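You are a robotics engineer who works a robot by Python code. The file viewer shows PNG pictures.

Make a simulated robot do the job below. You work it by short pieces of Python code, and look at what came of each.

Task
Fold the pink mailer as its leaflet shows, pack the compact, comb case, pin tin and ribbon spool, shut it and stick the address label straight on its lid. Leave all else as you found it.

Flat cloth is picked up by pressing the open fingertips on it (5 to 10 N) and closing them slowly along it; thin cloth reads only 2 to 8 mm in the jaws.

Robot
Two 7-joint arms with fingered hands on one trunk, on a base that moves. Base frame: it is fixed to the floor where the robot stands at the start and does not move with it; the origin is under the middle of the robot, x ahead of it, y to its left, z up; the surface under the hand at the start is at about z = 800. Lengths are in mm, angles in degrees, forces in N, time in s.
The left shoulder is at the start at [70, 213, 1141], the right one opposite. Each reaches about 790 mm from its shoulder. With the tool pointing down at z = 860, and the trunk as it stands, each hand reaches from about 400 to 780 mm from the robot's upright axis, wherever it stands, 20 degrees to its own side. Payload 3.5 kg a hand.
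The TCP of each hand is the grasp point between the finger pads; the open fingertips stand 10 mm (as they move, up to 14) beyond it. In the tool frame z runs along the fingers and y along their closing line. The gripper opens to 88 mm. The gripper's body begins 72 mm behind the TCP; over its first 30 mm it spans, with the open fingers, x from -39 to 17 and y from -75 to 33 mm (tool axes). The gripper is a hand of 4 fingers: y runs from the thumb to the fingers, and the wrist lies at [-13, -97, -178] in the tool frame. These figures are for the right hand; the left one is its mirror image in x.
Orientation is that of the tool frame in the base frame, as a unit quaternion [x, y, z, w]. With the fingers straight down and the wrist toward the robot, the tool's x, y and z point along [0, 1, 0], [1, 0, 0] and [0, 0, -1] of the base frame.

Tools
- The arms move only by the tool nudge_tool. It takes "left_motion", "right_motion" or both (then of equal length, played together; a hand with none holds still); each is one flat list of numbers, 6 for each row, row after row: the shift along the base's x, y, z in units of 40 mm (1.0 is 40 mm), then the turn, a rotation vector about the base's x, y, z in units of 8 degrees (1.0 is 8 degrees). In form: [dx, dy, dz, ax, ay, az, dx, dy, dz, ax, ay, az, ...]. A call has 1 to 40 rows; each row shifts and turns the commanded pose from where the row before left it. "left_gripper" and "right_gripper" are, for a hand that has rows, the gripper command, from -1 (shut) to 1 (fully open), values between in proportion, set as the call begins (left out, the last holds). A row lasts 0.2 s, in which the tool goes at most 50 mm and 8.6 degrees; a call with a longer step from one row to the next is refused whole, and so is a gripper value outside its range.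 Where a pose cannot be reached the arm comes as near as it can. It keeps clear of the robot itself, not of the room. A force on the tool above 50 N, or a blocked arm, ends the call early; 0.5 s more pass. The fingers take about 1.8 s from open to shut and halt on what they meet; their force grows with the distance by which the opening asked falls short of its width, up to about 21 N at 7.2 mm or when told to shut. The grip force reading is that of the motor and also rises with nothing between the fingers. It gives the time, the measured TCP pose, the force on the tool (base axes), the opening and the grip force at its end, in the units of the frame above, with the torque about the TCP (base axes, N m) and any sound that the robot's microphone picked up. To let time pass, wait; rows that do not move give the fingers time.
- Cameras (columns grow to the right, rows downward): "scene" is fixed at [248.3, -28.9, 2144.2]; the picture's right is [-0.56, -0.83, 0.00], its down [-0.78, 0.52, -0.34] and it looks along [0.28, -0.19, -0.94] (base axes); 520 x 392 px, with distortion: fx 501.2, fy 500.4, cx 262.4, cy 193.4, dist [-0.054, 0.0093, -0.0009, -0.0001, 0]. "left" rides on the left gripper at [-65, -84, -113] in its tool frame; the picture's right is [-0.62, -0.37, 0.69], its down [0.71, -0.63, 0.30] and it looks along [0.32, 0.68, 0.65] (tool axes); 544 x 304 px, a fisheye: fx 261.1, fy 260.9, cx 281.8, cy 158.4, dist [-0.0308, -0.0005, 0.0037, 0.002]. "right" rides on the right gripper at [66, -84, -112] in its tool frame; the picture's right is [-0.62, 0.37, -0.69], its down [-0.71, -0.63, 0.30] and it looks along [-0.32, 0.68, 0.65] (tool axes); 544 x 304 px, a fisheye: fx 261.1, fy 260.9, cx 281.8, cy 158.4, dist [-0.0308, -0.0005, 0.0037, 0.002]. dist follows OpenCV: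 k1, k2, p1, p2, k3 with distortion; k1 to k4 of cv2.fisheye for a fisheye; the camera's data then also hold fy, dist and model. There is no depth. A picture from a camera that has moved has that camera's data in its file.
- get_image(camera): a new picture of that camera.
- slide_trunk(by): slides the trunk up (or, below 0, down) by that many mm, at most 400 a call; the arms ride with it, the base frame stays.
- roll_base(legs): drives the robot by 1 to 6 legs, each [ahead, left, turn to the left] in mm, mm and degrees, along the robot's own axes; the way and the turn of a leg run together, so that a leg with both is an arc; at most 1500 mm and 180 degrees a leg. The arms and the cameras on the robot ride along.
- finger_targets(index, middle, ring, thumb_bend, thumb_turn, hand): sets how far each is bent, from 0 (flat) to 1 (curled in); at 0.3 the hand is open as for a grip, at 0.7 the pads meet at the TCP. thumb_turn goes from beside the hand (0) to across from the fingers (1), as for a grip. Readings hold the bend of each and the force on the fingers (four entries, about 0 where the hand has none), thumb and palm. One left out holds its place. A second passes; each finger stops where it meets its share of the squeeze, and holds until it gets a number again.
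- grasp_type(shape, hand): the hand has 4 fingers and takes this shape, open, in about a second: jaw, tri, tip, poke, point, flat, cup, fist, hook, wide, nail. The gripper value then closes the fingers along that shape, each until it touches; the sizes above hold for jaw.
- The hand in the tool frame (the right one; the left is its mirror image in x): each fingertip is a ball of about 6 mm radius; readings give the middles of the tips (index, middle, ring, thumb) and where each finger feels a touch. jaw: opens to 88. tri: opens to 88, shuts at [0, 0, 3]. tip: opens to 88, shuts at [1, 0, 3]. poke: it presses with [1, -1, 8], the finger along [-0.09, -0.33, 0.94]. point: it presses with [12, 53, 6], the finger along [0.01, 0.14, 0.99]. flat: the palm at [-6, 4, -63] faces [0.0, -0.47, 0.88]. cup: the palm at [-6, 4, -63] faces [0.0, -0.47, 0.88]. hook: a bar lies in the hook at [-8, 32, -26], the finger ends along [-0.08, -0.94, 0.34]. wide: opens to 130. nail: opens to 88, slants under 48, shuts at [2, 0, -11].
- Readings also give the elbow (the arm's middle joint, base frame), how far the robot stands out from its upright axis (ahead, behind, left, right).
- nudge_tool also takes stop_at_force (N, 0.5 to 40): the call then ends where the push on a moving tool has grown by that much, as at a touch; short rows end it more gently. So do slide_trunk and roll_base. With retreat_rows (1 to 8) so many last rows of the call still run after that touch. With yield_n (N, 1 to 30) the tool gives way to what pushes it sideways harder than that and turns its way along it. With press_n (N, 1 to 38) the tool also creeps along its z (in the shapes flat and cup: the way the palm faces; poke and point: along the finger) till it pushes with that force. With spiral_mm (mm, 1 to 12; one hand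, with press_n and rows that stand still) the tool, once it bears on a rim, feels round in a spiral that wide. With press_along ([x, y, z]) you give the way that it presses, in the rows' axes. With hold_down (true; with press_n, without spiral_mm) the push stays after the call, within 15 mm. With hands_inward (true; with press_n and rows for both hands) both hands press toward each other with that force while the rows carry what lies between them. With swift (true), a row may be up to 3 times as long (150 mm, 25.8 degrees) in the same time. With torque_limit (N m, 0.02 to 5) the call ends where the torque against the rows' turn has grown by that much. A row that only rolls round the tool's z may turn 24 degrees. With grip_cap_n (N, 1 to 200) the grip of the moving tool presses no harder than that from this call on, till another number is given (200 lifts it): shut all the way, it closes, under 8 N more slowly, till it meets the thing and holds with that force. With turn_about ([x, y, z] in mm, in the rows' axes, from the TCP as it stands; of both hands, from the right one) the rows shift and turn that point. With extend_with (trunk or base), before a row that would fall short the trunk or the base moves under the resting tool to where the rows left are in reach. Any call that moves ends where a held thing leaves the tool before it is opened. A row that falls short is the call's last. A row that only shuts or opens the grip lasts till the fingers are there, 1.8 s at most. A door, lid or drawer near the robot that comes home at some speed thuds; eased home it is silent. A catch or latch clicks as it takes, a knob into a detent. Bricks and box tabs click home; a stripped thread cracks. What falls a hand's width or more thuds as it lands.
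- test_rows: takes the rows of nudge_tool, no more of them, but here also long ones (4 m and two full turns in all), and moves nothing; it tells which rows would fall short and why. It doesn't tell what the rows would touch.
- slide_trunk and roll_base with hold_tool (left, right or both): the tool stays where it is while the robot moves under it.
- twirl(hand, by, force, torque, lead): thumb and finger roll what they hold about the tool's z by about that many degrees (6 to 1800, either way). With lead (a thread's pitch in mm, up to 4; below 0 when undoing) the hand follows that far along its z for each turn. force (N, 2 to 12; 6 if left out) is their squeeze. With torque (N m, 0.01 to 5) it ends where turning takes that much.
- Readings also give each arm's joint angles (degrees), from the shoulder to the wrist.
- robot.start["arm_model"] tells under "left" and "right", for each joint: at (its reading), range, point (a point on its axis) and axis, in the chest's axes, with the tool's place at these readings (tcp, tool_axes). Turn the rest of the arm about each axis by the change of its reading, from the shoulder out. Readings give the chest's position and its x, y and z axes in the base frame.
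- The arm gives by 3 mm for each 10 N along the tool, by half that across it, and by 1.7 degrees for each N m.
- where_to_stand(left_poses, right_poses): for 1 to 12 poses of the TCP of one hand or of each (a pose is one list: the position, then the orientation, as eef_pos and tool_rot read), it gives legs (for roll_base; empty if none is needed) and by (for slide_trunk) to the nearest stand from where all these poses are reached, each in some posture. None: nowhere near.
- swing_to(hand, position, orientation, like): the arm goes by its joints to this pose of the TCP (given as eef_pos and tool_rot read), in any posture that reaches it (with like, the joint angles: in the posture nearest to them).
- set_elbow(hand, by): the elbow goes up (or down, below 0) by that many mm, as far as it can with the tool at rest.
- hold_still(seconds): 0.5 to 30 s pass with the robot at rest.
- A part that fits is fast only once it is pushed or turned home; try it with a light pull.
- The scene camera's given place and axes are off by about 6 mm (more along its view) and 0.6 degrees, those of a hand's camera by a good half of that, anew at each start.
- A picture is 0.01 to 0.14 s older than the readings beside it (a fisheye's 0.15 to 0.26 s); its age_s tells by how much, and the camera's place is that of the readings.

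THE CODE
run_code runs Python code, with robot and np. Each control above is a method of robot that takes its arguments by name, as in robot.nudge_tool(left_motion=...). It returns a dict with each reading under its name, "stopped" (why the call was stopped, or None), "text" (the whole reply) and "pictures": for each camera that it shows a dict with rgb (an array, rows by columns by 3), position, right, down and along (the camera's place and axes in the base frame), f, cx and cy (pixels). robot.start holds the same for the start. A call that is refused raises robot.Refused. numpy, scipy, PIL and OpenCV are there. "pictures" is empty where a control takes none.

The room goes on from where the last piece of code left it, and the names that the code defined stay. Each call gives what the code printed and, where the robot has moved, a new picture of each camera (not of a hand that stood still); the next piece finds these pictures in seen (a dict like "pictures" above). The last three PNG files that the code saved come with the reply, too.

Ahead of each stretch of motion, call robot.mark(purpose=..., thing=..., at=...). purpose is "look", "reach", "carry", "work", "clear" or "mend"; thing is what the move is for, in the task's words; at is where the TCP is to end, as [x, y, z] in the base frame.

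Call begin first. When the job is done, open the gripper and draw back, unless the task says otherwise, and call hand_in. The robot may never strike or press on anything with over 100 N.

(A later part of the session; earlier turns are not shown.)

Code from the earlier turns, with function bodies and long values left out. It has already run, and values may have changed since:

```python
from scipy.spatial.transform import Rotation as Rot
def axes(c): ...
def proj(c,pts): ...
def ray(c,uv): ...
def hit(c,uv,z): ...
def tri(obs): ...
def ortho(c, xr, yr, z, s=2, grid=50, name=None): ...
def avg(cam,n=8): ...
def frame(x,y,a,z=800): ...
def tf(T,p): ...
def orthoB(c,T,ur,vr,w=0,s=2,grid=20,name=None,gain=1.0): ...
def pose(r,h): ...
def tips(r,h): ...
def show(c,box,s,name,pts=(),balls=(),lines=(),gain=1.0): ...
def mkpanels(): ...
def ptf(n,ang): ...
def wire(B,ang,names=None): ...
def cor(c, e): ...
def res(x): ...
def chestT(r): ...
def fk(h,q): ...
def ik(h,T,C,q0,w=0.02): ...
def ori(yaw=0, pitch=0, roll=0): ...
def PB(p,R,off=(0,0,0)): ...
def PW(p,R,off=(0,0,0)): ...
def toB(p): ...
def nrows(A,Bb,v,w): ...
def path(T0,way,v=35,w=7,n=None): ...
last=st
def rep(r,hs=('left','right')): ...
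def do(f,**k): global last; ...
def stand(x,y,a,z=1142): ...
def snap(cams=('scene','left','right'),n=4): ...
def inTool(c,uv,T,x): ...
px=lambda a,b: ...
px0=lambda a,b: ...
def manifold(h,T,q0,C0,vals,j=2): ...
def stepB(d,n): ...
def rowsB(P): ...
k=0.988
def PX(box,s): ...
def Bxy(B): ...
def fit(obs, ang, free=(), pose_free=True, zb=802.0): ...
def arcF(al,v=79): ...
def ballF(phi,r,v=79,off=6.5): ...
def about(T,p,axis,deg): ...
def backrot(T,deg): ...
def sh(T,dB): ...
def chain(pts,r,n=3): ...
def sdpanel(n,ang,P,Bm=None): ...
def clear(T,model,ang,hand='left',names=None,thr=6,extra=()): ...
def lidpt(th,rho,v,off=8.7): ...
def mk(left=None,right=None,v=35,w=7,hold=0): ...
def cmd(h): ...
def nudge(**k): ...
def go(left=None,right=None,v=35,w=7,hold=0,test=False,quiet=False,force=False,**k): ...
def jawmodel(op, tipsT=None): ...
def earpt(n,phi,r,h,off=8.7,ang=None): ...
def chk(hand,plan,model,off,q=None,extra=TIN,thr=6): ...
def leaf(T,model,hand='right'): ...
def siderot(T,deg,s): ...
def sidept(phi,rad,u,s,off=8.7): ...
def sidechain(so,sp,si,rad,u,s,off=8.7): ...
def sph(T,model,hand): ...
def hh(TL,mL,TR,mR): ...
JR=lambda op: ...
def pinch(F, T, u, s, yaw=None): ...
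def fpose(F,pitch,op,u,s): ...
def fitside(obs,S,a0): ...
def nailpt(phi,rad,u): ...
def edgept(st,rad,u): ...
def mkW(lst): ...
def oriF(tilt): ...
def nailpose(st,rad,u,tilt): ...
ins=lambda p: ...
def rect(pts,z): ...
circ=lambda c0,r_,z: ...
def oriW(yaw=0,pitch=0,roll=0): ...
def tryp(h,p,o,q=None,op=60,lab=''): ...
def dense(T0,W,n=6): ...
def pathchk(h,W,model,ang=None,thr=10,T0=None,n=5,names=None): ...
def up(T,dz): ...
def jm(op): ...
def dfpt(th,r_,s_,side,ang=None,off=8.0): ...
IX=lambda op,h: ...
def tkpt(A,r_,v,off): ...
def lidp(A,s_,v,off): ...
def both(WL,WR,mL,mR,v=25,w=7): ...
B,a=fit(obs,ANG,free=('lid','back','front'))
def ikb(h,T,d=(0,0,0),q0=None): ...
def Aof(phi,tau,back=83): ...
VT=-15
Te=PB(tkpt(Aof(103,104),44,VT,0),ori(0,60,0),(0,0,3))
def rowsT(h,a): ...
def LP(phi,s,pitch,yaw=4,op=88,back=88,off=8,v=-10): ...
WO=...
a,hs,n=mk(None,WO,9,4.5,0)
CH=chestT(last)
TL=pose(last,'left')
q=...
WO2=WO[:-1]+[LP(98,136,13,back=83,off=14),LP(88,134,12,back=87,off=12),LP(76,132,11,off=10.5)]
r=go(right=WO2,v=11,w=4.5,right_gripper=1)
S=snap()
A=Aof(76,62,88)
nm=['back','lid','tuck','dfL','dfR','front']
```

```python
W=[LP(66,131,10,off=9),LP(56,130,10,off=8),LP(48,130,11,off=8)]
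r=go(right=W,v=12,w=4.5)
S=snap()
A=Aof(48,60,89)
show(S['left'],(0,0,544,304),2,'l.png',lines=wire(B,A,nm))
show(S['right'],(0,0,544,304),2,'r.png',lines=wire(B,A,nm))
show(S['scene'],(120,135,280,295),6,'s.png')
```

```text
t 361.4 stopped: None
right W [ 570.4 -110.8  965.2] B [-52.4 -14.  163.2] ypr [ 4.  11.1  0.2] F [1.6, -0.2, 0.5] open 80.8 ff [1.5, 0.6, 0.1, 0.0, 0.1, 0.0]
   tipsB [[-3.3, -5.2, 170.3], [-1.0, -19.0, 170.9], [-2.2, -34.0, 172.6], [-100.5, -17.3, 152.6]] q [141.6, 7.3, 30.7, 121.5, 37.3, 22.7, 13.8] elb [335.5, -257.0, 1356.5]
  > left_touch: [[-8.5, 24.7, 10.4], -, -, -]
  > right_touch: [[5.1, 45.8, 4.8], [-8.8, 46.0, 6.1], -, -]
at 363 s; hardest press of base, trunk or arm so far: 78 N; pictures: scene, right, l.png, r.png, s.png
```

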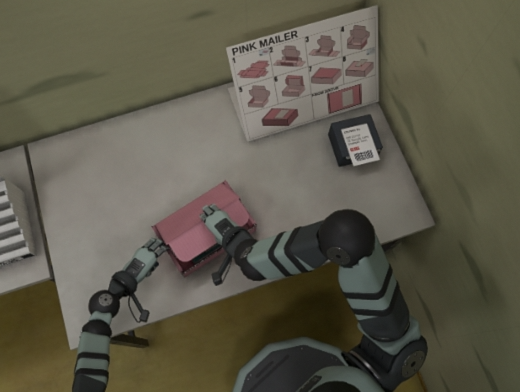

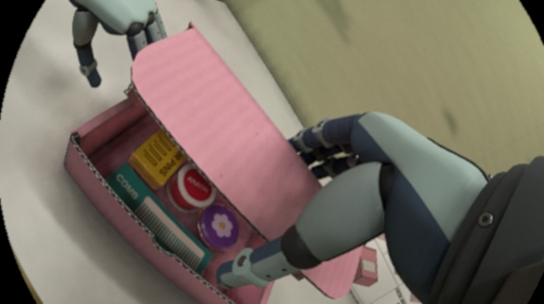

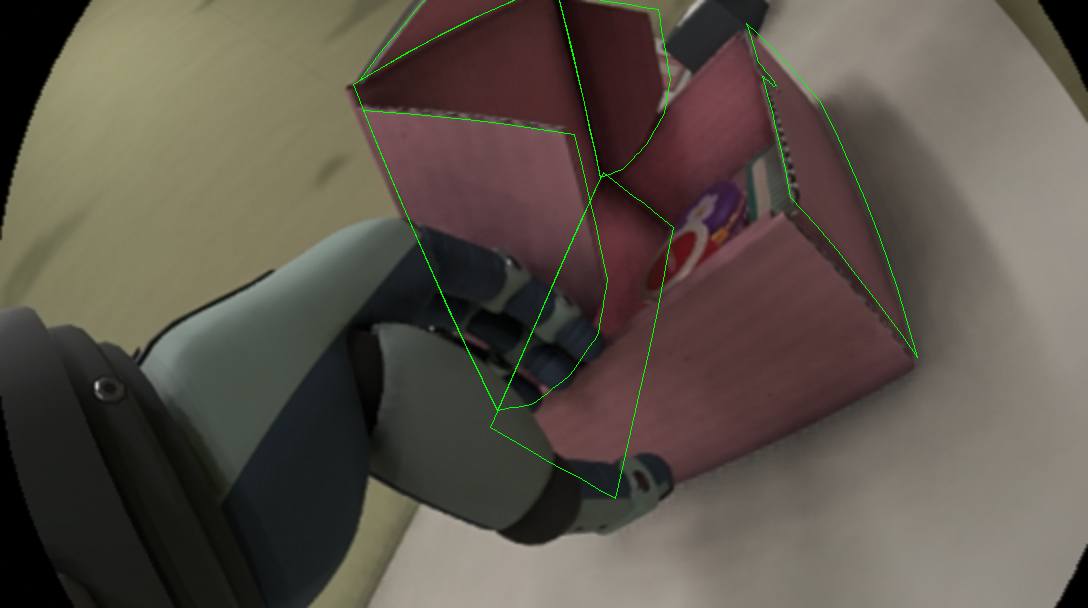

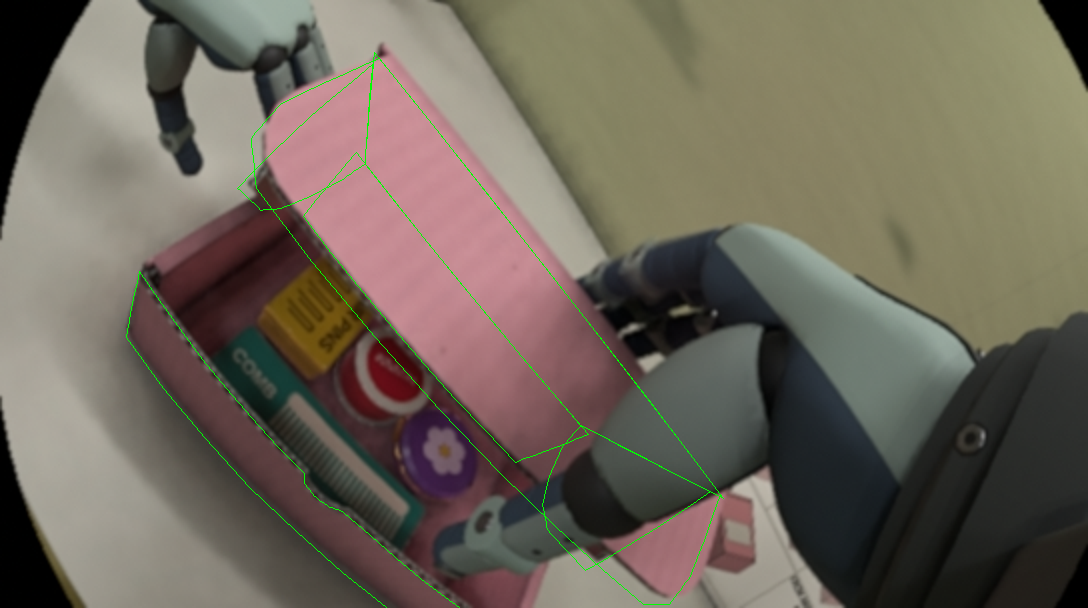

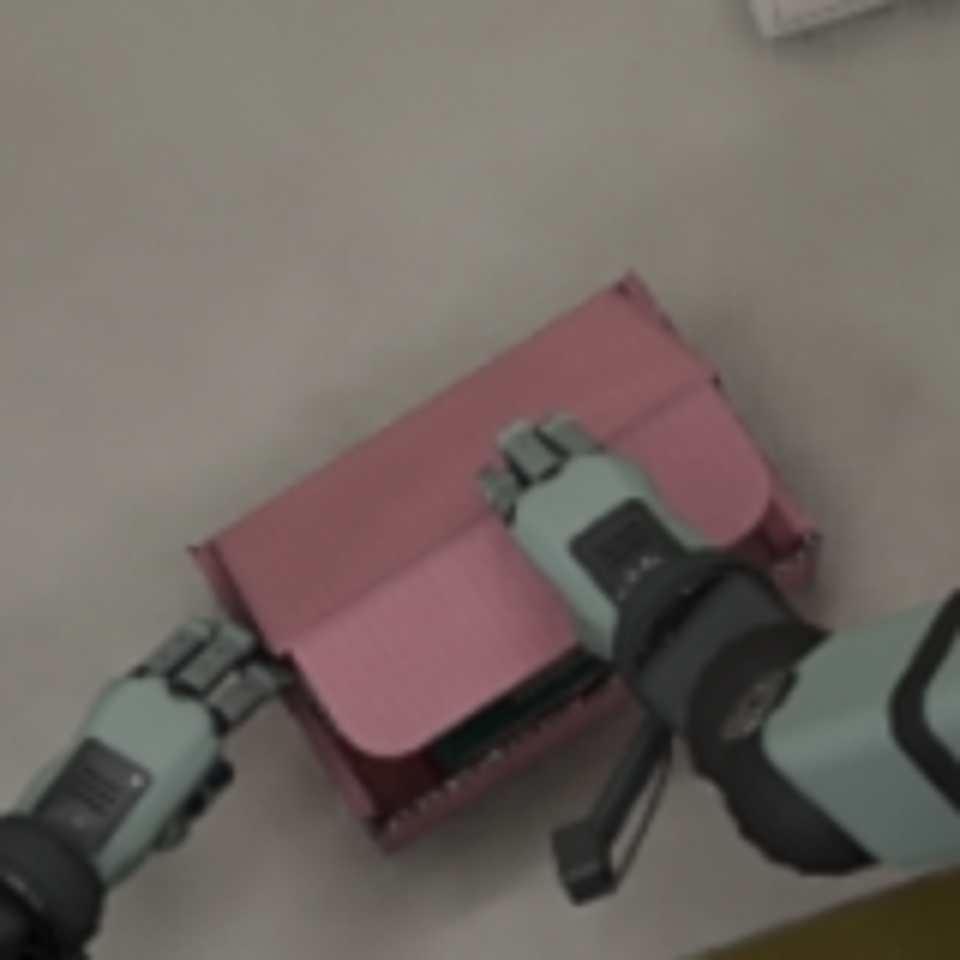

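```python
from scipy.optimize import brentq
def CP(phi,tau,op,r_,back=88,yaw=3,v=-16,off=7.4):
    A=Aof(phi,tau,back);th=tkpt(A,r_,v,off);L=op+12.5
    s=brentq(lambda s:np.linalg.norm(lidp(A,s,v,off)-th)-L,20,150);f=lidp(A,s,v,off)
    pi=np.degrees(np.arctan2(f[2]-th[2],f[0]-th[0]))
    return PB(th,ori(yaw,pi,0),(0,-(op/2+6.5),1.5)),s,pi
q=np.array(last['right_joint angles']);CH=chestT(last)
for phi,s,pi in[(42,130,7),(36,128,4)]:
    T=LP(phi,s,pi,v=-12);q,e,pp=ik('right',T,CH,q);print(phi,toB(T[:3,3]).round(),q.round(),round(e,1),clear(T,jm(88),Aof(phi,60,88),'right',thr=15))
for phi,tau,r_ in[(35,60,50),(33,70,47),(31,80,44),(29,90,41),(27,95,39),(24,96,36),(20,96,30),(17,96,25)]:
    T,s,pi=CP(phi,tau,58,r_);q,e,pp=ik('right',T,CH,q);A=Aof(phi,tau,88)
    print(phi,tau,'s',round(s),'pitch',round(pi),toB(T[:3,3]).round(),'tip',tkpt(A,61.3,0,0).round(1),q.round(),round(e,1),clear(T,jm(58),A,'right',thr=6,names=['lid','tuck','front']),round(hh(TL,jm(36),T,jm(58))))
S=snap()
orthoB(S['right'],B,(-110,10),(-130,130),w=19,s=4,name='r.png',gain=1.5);
```

```text
42 [-64. -13. 158.] [141.   8.  31. 121.  36.  18.  12.] 0.0 ['index/lid:-1o', 'index/tuck:7o', 'middle/lid:0o', 'middle/tuck:8o', 'ring/lid:3o', 'ring/tuck:9o']
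36 [-72. -13. 150.] [141.   9.  31. 120.  36.  15.  12.] 0.0 ['index/lid:-1o', 'index/tuck:9i', 'middle/lid:0o', 'middle/tuck:10i', 'ring/lid:3o', 'ring/tuck:12i']
35 60 s 124 pitch 8 [-55. -14. 144.] tip [-97.4   0.  126.4] [138.   7.  30. 119.  36.  20.  13.] 0.0 ['index/lid:-1o', 'middle/lid:-1o', 'ring/lid:2o', 'thumb/tuck:-1o'] 124
33 70 s 118 pitch 12 [-53. -14. 135.] tip [-93.8   0.  111.1] [136.   5.  29. 120.  38.  28.  16.] 0.0 ['index/lid:-1o', 'middle/lid:-1o', 'ring/lid:2o', 'thumb/tuck:-1o'] 121
31 80 s 111 pitch 15 [-48. -14. 126.] tip [-88.    0.   97.3] [134.   4.  29. 120.  39.  33.  18.] 0.0 ['index/lid:-1o', 'middle/lid:-1o', 'ring/lid:2o', 'thumb/tuck:-1o'] 119
29 90 s 102 pitch 16 [-43. -14. 118.] tip [-80.2   0.   85.4] [132.   3.  28. 119.  38.  35.  19.] 0.0 ['index/lid:-1o', 'middle/lid:-1o', 'ring/lid:2o', 'thumb/tuck:-1o'] 118
27 95 s 98 pitch 16 [-41. -14. 112.] tip [-75.8   0.   77.6] [131.   3.  27. 119.  38.  36.  19.] 0.0 ['index/lid:-1o', 'middle/lid:-1o', 'ring/lid:2o', 'thumb/tuck:-1o'] 117
24 96 s 95 pitch 16 [-41. -14. 107.] tip [-75.1   0.   69.3] [130.   3.  27. 118.  38.  37.  19.] 0.0 ['index/lid:-1o', 'middle/lid:-1o', 'ring/lid:2o', 'thumb/tuck:-1o'] 116
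20 96 s 91 pitch 14 [-40. -14. 101.] tip [-74.8   0.   58.7] [129.   3.  27. 117.  37.  34.  17.] 0.0 ['index/lid:-1o', 'middle/lid:-1o', 'ring/lid:2o', 'thumb/tuck:-1o'] 115
17 96 s 88 pitch 12 [-40. -14.  97.] tip [-74.    0.   50.8] [129.   4.  27. 116.  36.  32.  15.] 0.0 ['index/lid:-1o', 'middle/lid:-1o', 'ring/lid:2o', 'thumb/tuck:-1o'] 114
at 366 s; hardest press of base, trunk or arm so far: 78 N; pictures: r.png
```

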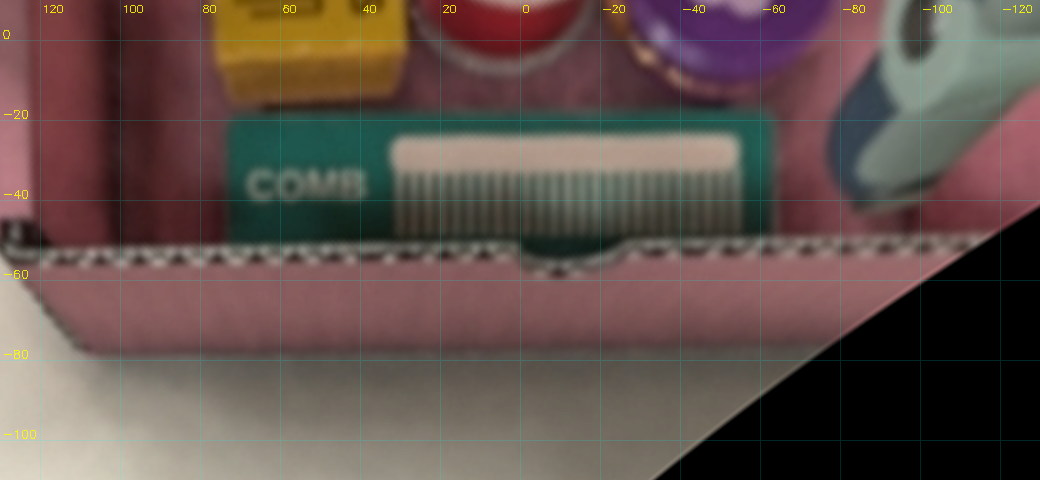

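```python
r=go(right=[LP(42,130,7,v=-12),LP(36,127,4,v=-12)],v=12,w=4.5,quiet=True)
W=[CP(*a)[0] for a in[(35.5,62,58,50),(33.5,72,58,47),(31.5,82,58,44),(30,91,58,41),(28.5,97,58,39)]]
r=go(right=W,v=5.5,w=3,right_gripper=2*58/88-1)
S=snap()
A=Aof(28.5,97,88)
show(S['left'],(0,0,544,304),2,'l.png',lines=wire(B,A,nm))
show(S['right'],(0,0,544,304),2,'r.png',lines=wire(B,A,nm))
show(S['scene'],(120,135,280,295),6,'s.png',lines=wire(B,A,nm))
```

```text
t 371.2 stopped: None
right W [ 584.  -112.2  917.8] B [-38.8 -15.3 115.8] ypr [ 3.2 15.   0.2] F [-4.7, 0.2, 4.4] open 61.2 ff [0.4, 3.7, 0.0, 0.1, 4.4, 0.1]
   tipsB [[-0.5, -8.0, 121.5], [-2.5, -22.5, 122.0], [-5.0, -36.0, 124.9], [-69.3, -16.2, 104.7]] q [131.7, 3.3, 27.4, 118.2, 37.1, 34.0, 17.3] elb [369.5, -232.3, 1317.5]
  > left_touch: [[-8.2, 25.5, 8.7], -, -, -]
  > right_touch: [[4.3, 35.1, 7.9], [-7.4, 33.8, 8.3], -, [0.3, -29.8, 5.1]]
at 371 s; hardest press of base, trunk or arm so far: 78 N; pictures: scene, right, l.png, r.png, s.png
```

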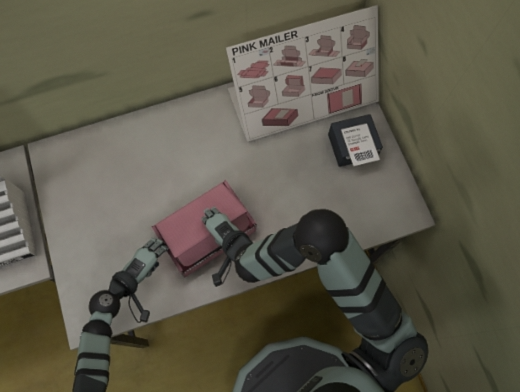

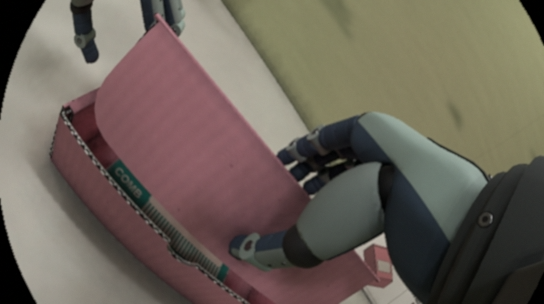

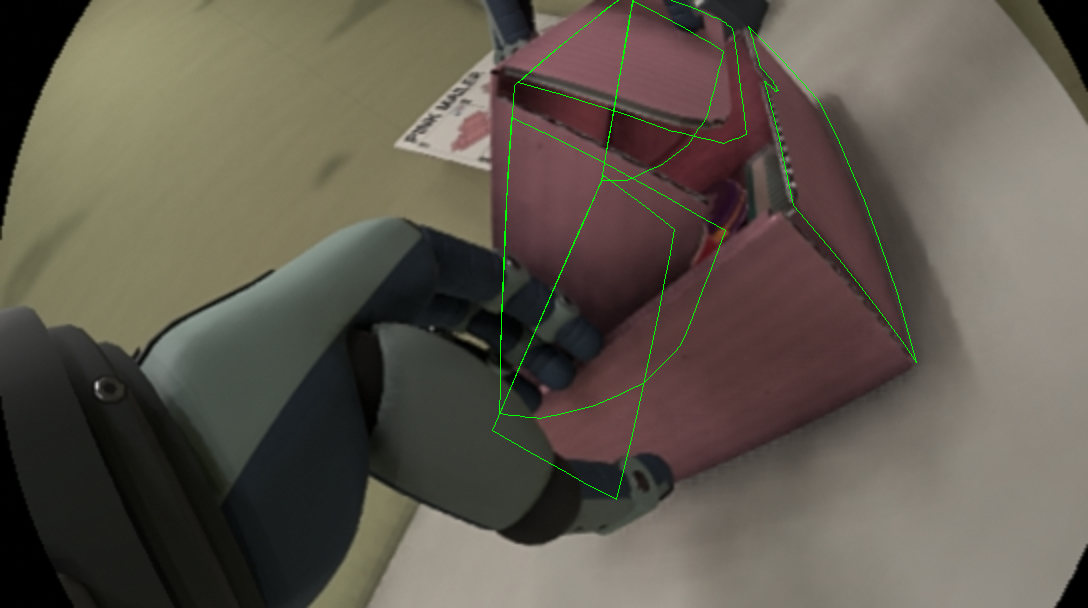

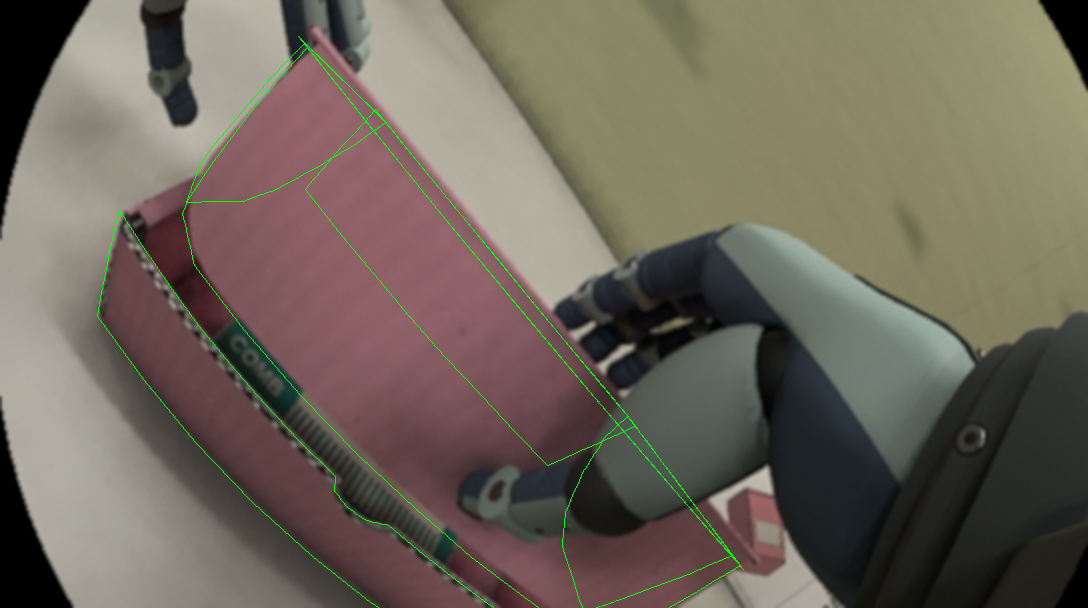

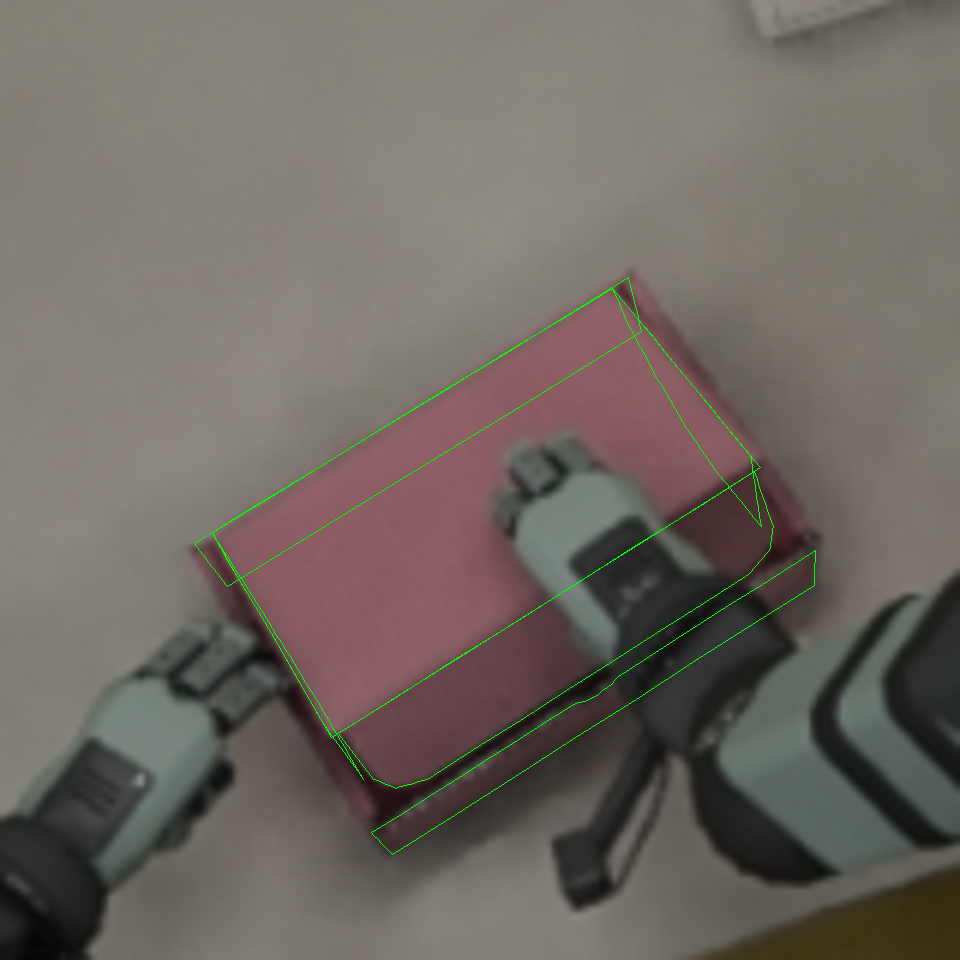

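```python
print(k)
show(S['left'],(230,0,430,150),5,'l.png',gain=1.4)
show(S['right'],(40,0,290,304),4,'r.png',gain=1.3)
show(S['scene'],(160,200,270,290),9,'s.png',gain=1.6);
print(toB(S['left']['position']).round(),toB(S['right']['position']).round(),toB(S['scene']['position']).round())
```

```text
0.988
[-110.  221.  125.] [-153.   42.  200.] [-374.   65. 1339.]
at 371 s; hardest press of base, trunk or arm so far: 78 N; pictures: l.png, r.png, s.png
```

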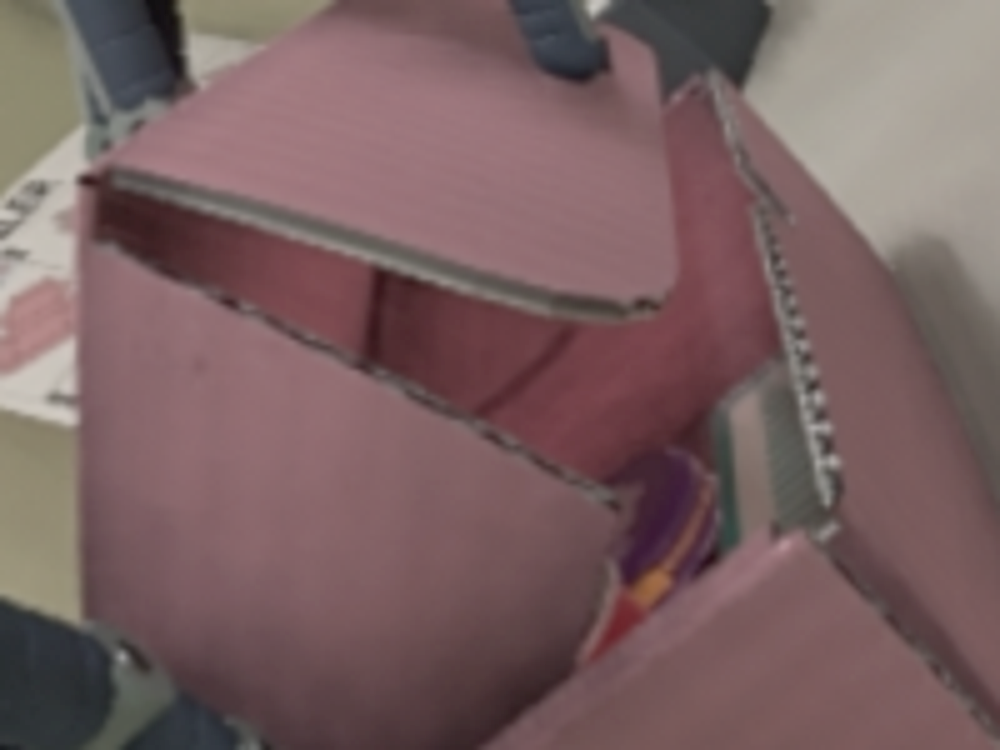

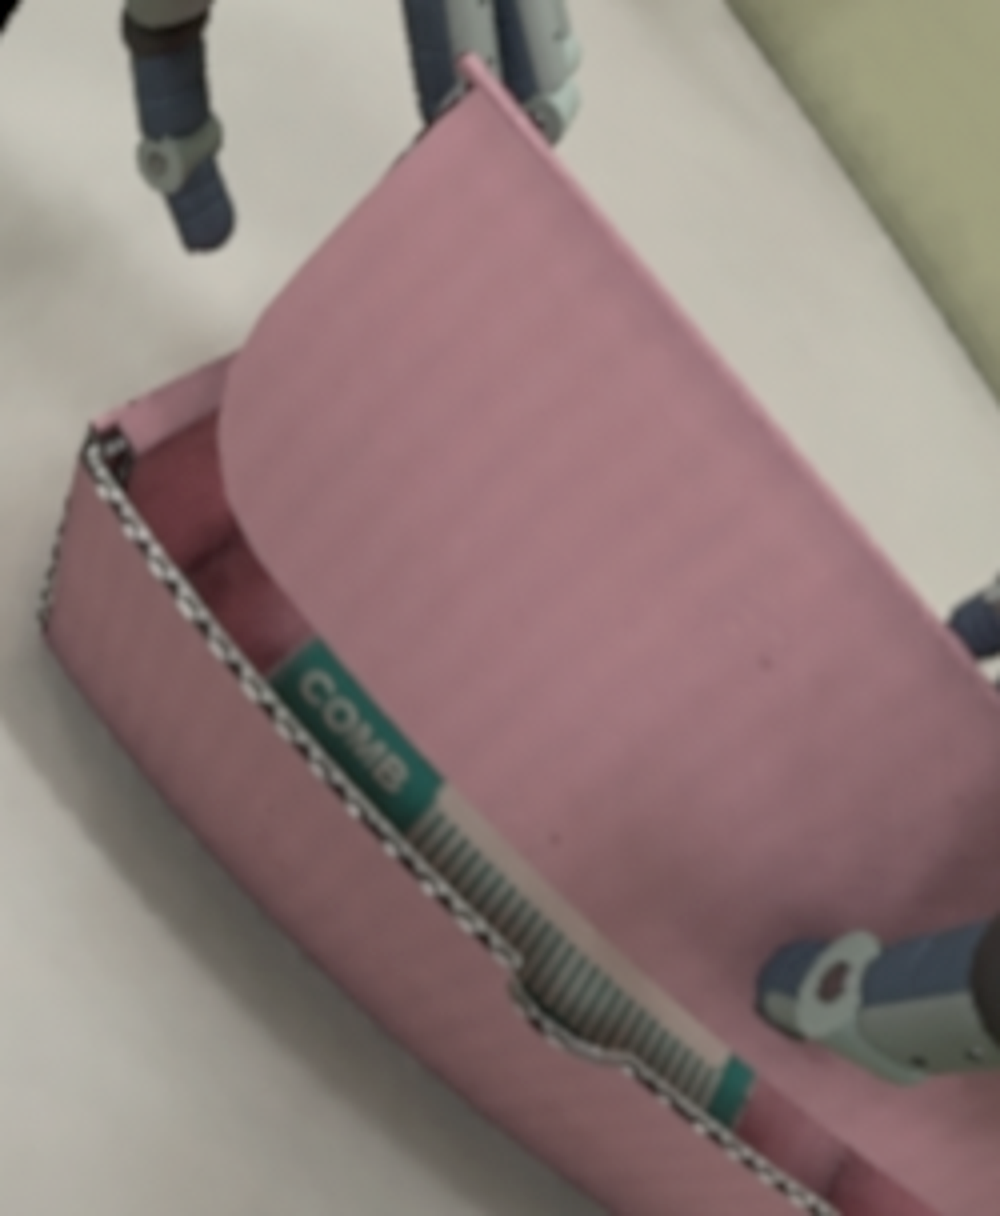

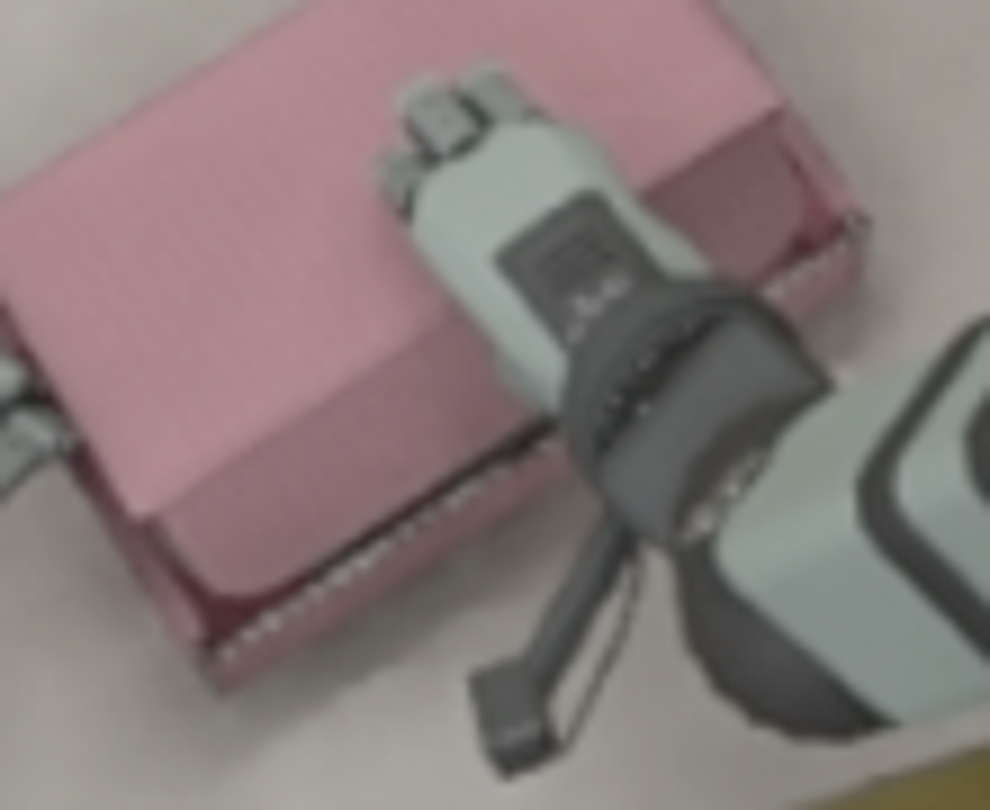

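```python
def line2(c,pix):
    C=toB(c['position']);D=np.array([B[:3,:3].T@ray(c,p) for p in pix]);d=D[:,[0,2]];d/=np.linalg.norm(d,axis=1)[:,None]
    return C[[0,2]],d.mean(0),np.degrees(np.arctan2(d[:,1],d[:,0])).round(1)
def meet(ls):
    A_=[];b_=[]
    for c,d,_ in ls:
        n=np.array([-d[1],d[0]]);A_.append(n);b_.append(n@c)
    x=np.linalg.lstsq(np.array(A_),np.array(b_),rcond=None)[0];return x.round(1),(np.array(A_)@x-b_).round(1)
def px(box,s,ps): return [np.array([box[0]+(x+0.5)/s-0.5,box[1]+(y+0.5)/s-0.5]) for x,y in ps]
tk=[line2(S['right'],px((40,0),4,[(320,643),(441,780),(600,945),(730,1055)])),line2(S['scene'],px((160,200),9,[(330,560),(450,482),(540,425)])),line2(S['left'],px((230,0),5,[(665,110),(672,200),(677,270)]))]
fw=[line2(S['right'],px((40,0),4,[(180,590),(320,770),(470,925),(740,1140)])),line2(S['scene'],px((160,200),9,[(280,620),(400,543),(520,468)])),line2(S['left'],px((230,0),5,[(778,270),(810,400),(828,480)]))]
for l in tk+fw: print(l[2])
print('tuck',meet(tk),'front',meet(fw))
print('LR',meet(tk[::2]),meet(fw[::2]))
def onv(c,p,v):
    C=toB(c['position']);d=B[:3,:3].T@ray(c,p);return (C+d*(v-C[1])/d[1]).round(1)
print('crease',onv(S['left'],px((230,0),5,[(105,182)])[0],100.8),'tip',onv(S['left'],px((230,0),5,[(672,290)])[0],81),'wall',onv(S['left'],px((230,0),5,[(832,500)])[0],112.6))
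```

```text
[-55.9 -55.7 -55.8 -55.4]
[-76.6 -76.6 -76.6]
[-45.1 -45.4 -45.6]
[-60.2 -60.4 -60.2 -59.1]
[-76.9 -76.9 -76.9]
[-58.5 -58.6 -58.8]
tuck (array([-76.6,  89.7]), array([ 0.9, -0.3, -0.6])) front (array([-79.8,  74.1]), array([ 0.3, -0. , -0.3]))
LR (array([-81.8,  95.9]), array([0., 0.])) (array([-92.6,  95.8]), array([ 0., -0.]))
crease [-49.4 100.8 142. ] tip [-72.9  81.   87.6] wall [-77.6 112.6  70.8]
at 371 s; hardest press of base, trunk or arm so far: 78 N; pictures: none, as the robot has not moved
```

```python
W=[CP(*a)[0] for a in[(26,98.5,58,37.5),(23.8,100,58,36)]]
r=go(right=W,v=4,w=3)
S=snap()
show(S['left'],(230,0,430,150),5,'l.png',gain=1.4)
show(S['right'],(40,0,290,304),4,'r.png',gain=1.3)
show(S['scene'],(160,200,270,290),9,'s.png',gain=1.6);
```

```text
t 372.3 stopped: None
right W [ 582.5 -110.5  908.2] B [-40.3 -13.6 106.2] ypr [ 3.3 16.7  0.1] F [-5.1, 0.1, 5.3] open 61.6 ff [0.6, 4.5, 0.2, 0.0, 4.2, 0.0]
   tipsB [[-2.2, -6.3, 113.0], [-4.2, -20.8, 113.4], [-6.8, -34.3, 116.2], [-71.0, -15.8, 94.0]] q [129.9, 2.1, 27.0, 118.5, 38.2, 37.4, 19.3] elb [373.9, -227.8, 1309.3]
  > left_touch: [[-8.0, 26.1, 9.8], -, -, -]
  > right_touch: [[5.0, 35.0, 8.1], [-7.7, 36.3, 8.4], -, [-0.1, -29.3, 4.8]]
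at 372 s; hardest press of base, trunk or arm so far: 78 N; pictures: scene, right, l.png, r.png, s.png
```

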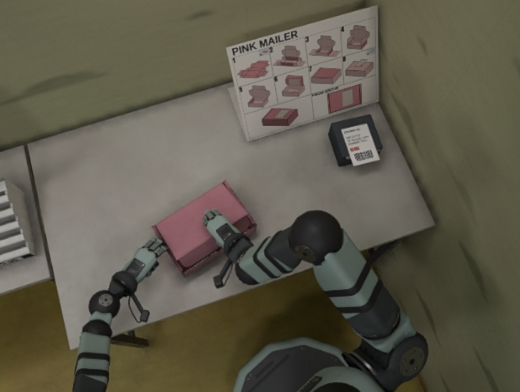

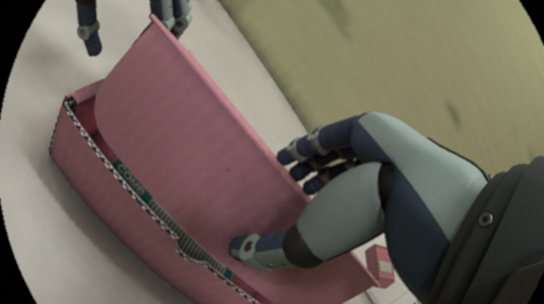

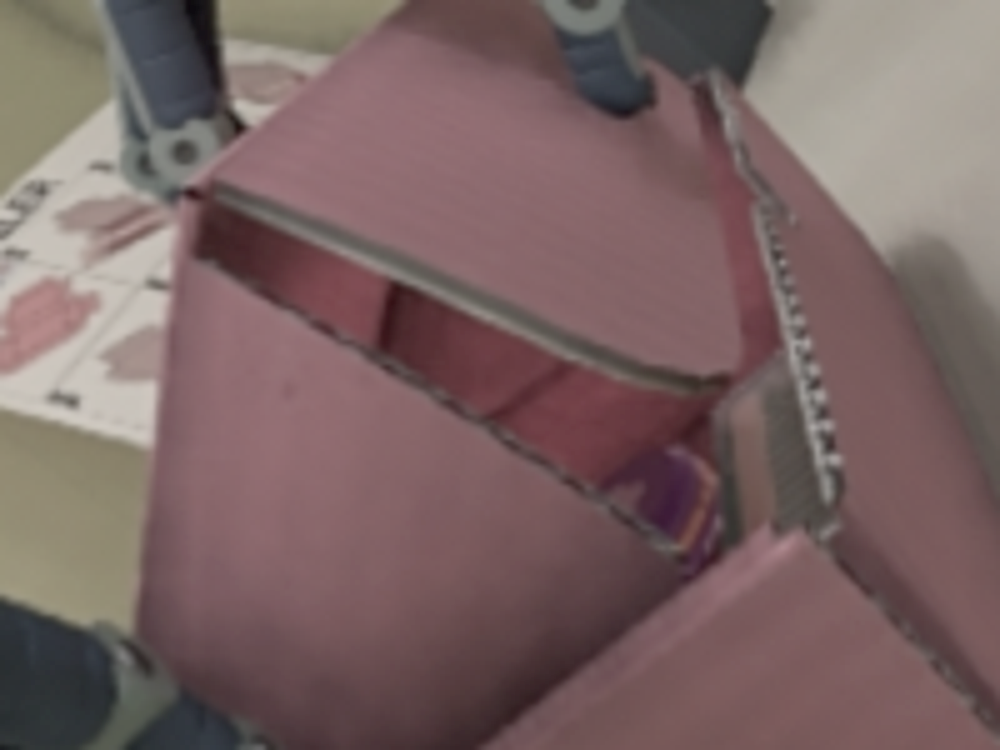

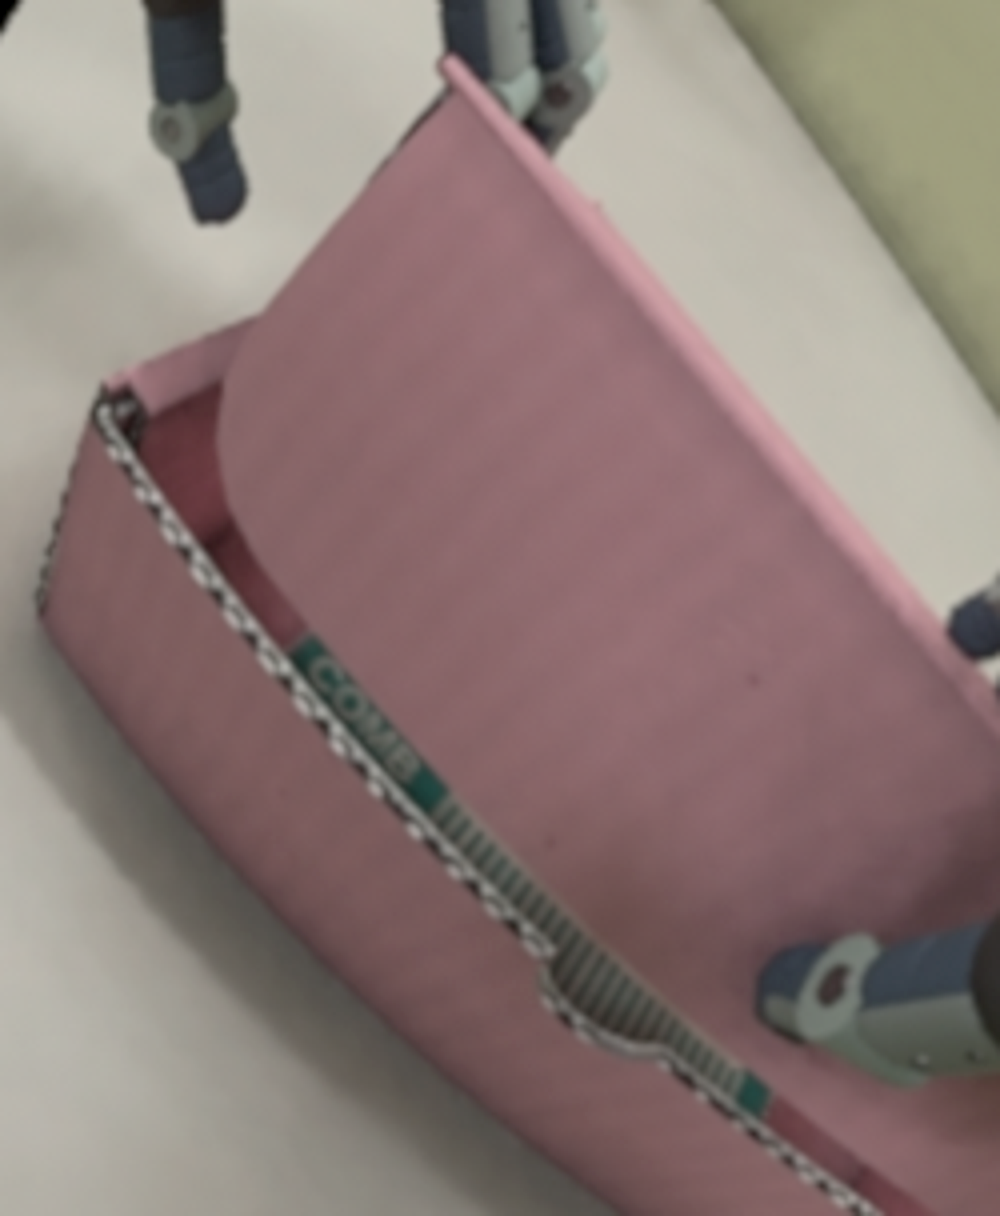

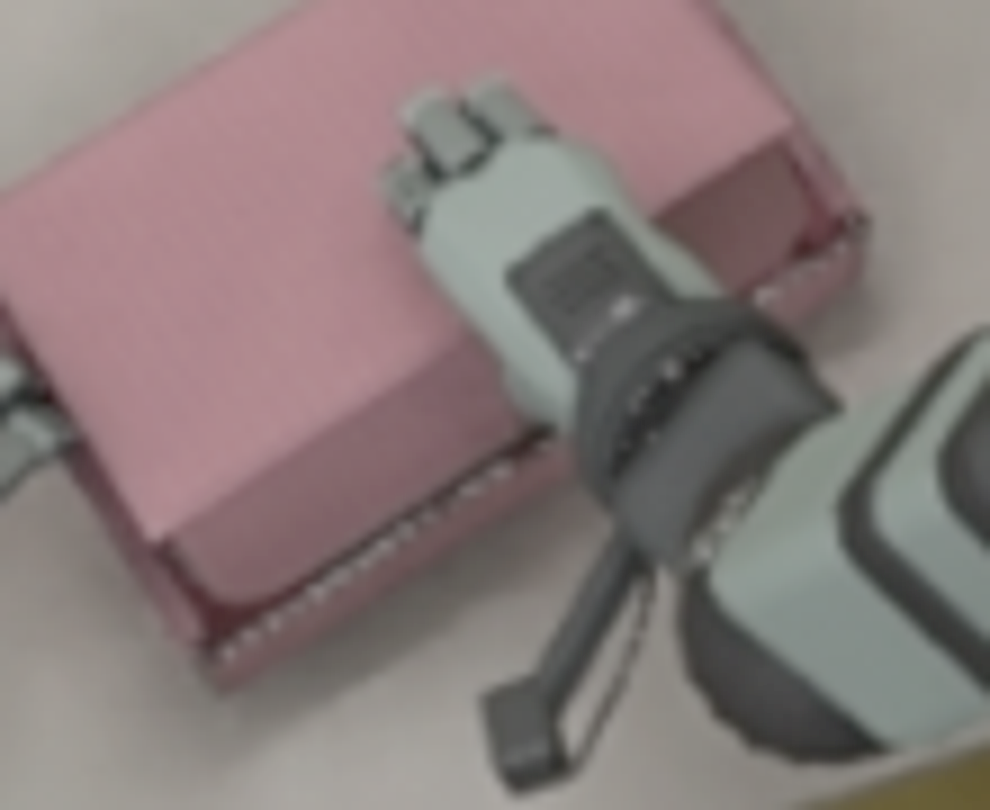

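```python
T0=cmd('right');thoff=np.array([0,-35.5,1.5]);th0=toB(tf(T0,thoff));print(th0)
W=[PB(th0+[0.5,0,-7],ori(3,18.5,0),thoff),PB(th0+[0,0,-13],ori(3,19.5,0),thoff)]
r=go(right=W,v=4,w=3)
S=snap()
show(S['left'],(230,0,430,150),5,'l.png',gain=1.4)
show(S['right'],(40,0,290,304),4,'r.png',gain=1.3);
```

```text
[-72.14392425 -15.99962676  93.80587988]
t 373.4 stopped: None
right W [ 583.7 -110.7  896.3] B [-39.1 -13.8  94.3] ypr [ 3.1 19.8  0. ] F [-5.0, 0.5, 4.7] open 61.1 ff [0.6, 5.2, 0.1, 0.1, 4.3, 0.1]
   tipsB [[-1.4, -6.6, 103.2], [-4.1, -21.0, 103.3], [-6.2, -34.6, 106.1], [-69.1, -15.9, 80.5]] q [126.5, -0.3, 26.5, 118.5, 41.5, 43.3, 24.3] elb [379.6, -213.2, 1296.1]
  > left_touch: [[-8.3, 25.0, 10.0], -, -, -]
  > right_touch: [[4.8, 35.9, 8.2], [-8.1, 35.7, 9.5], -, [-1.1, -28.9, 5.0]]
at 373 s; hardest press of base, trunk or arm so far: 78 N; pictures: scene, right, l.png, r.png
```

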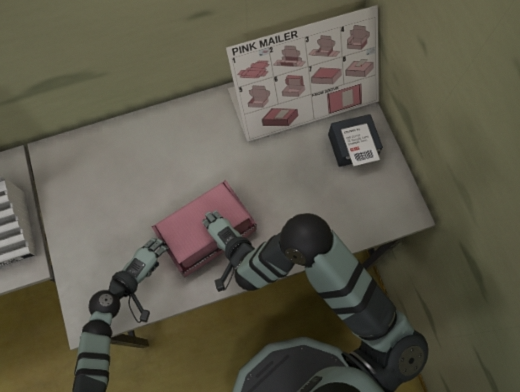

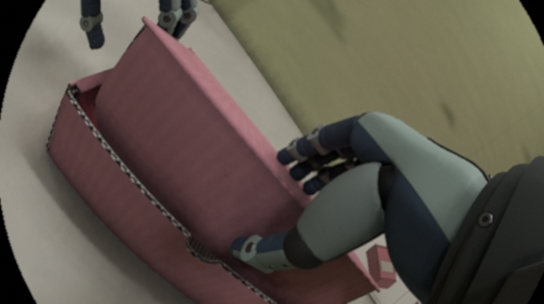

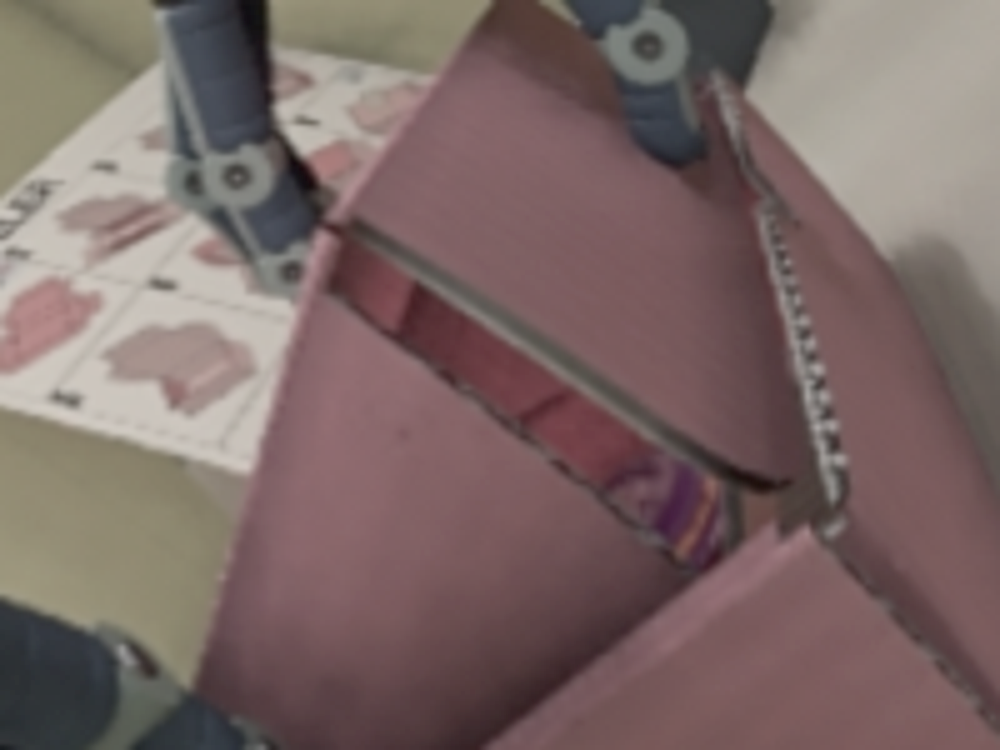

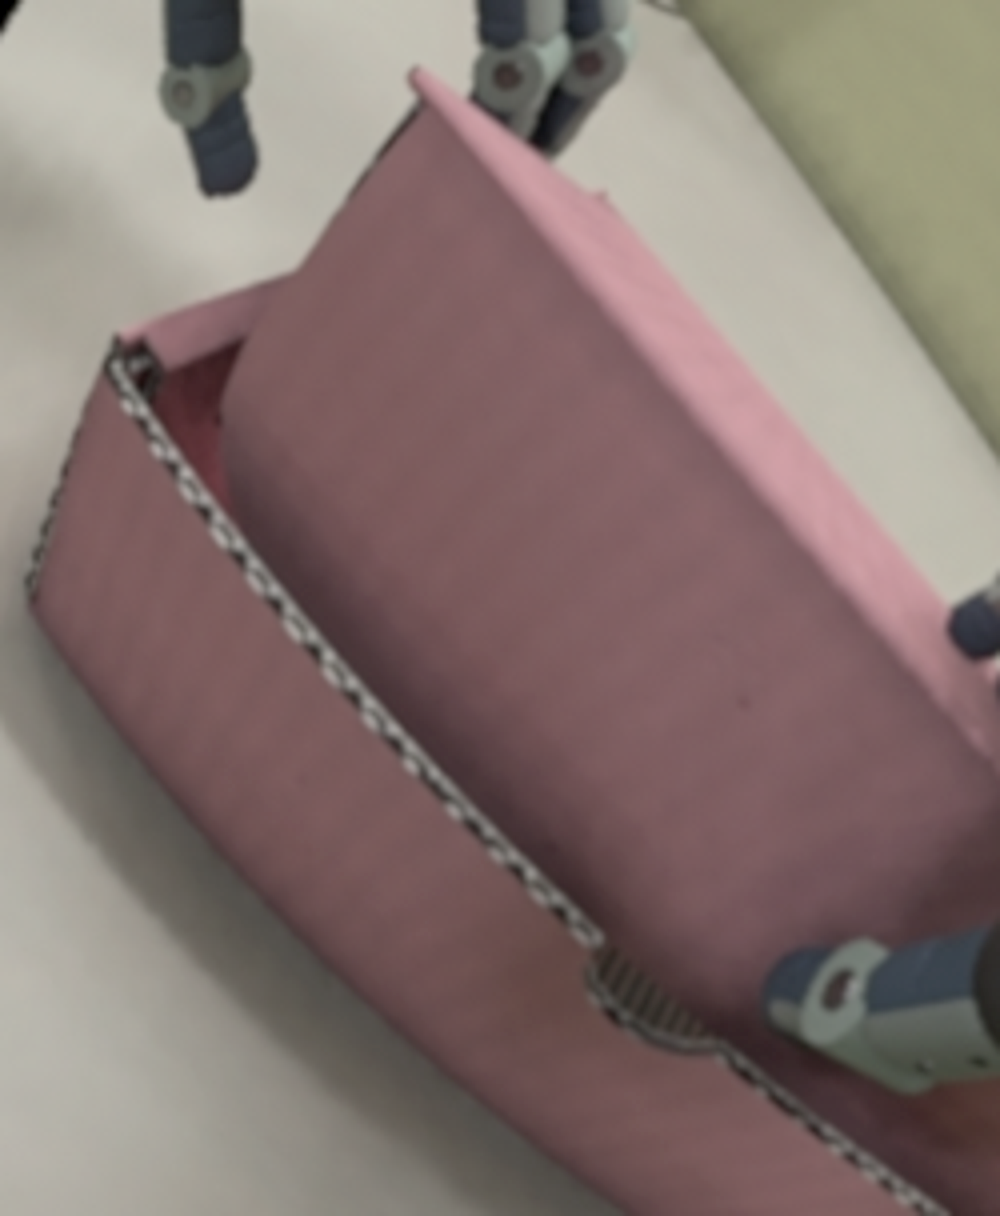

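```python
T0=cmd('right');mo=np.linalg.inv(pose(last,'right'))@np.r_[tips(last,'right')[1],1];mo=mo[:3];print(mo,toB(tf(T0,mo)))
W=[PB((u,-21,w),ori(3,p,0),mo) for u,w,p in[(-6,95,11.5),(-14,88.5,5),(-26,82,2),(-38,73,2)]]
for T,phi,tau in zip(W,(15,10,5,0),(94,92,89,86)): print(phi,clear(T,jm(58),{**Aof(phi,tau,88),'front':84},'right',thr=8,names=['lid','tuck','front']),round(hh(TL,jm(36),T,jm(58))))
r=go(right=W,v=7,w=4)
S=snap()
A=Aof(0,88,89)
show(S['left'],(0,0,544,304),2,'l.png',lines=wire(B,A,['lid','front']),gain=1.2)
show(S['right'],(0,0,544,304),2,'r.png',gain=1.2)
show(S['scene'],(140,170,270,290),8,'s.png',gain=1.4);
```

```text
[-9.1 35.5  3.2] [ -4.2652004  -21.55477429 102.90367503]
15 ['index/lid:-5o', 'middle/lid:-5o', 'ring/lid:-2o', 'thumb/tuck:-1o', 'thumb/front:7i'] 112
10 ['index/lid:-5o', 'middle/lid:-5o', 'ring/lid:-2o'] 112
5 ['index/lid:-4o', 'middle/lid:-4o', 'ring/lid:-1o'] 113
0 ['index/lid:-4o', 'middle/lid:-4o', 'ring/lid:-1o'] 116
t 375.2 stopped: stopped in row 7 (right hand): the held thing left the tool; the commanded pose is now the measured one
right W [ 563.6 -109.8  885. ] B [-59.2 -13.   83. ] ypr [3.2 2.6 0.1] F [0.2, 0.6, -0.5] open 58.6 ff [0.1, 0.0, 0.1, 0.0, 0.0, 0.0]
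   tipsB [[-24.1, -5.8, 81.5], [-23.5, -20.4, 82.1], [-23.2, -33.6, 84.9], [-94.4, -15.0, 78.9]] q [129.9, 5.0, 27.4, 115.0, 33.0, 21.3, 12.3] elb [379.6, -238.9, 1309.1]
  > left_touch: [[-7.8, 24.5, 11.1], -, -, -]
at 375 s; hardest press of base, trunk or arm so far: 78 N; pictures: scene, right, l.png, r.png, s.png
```

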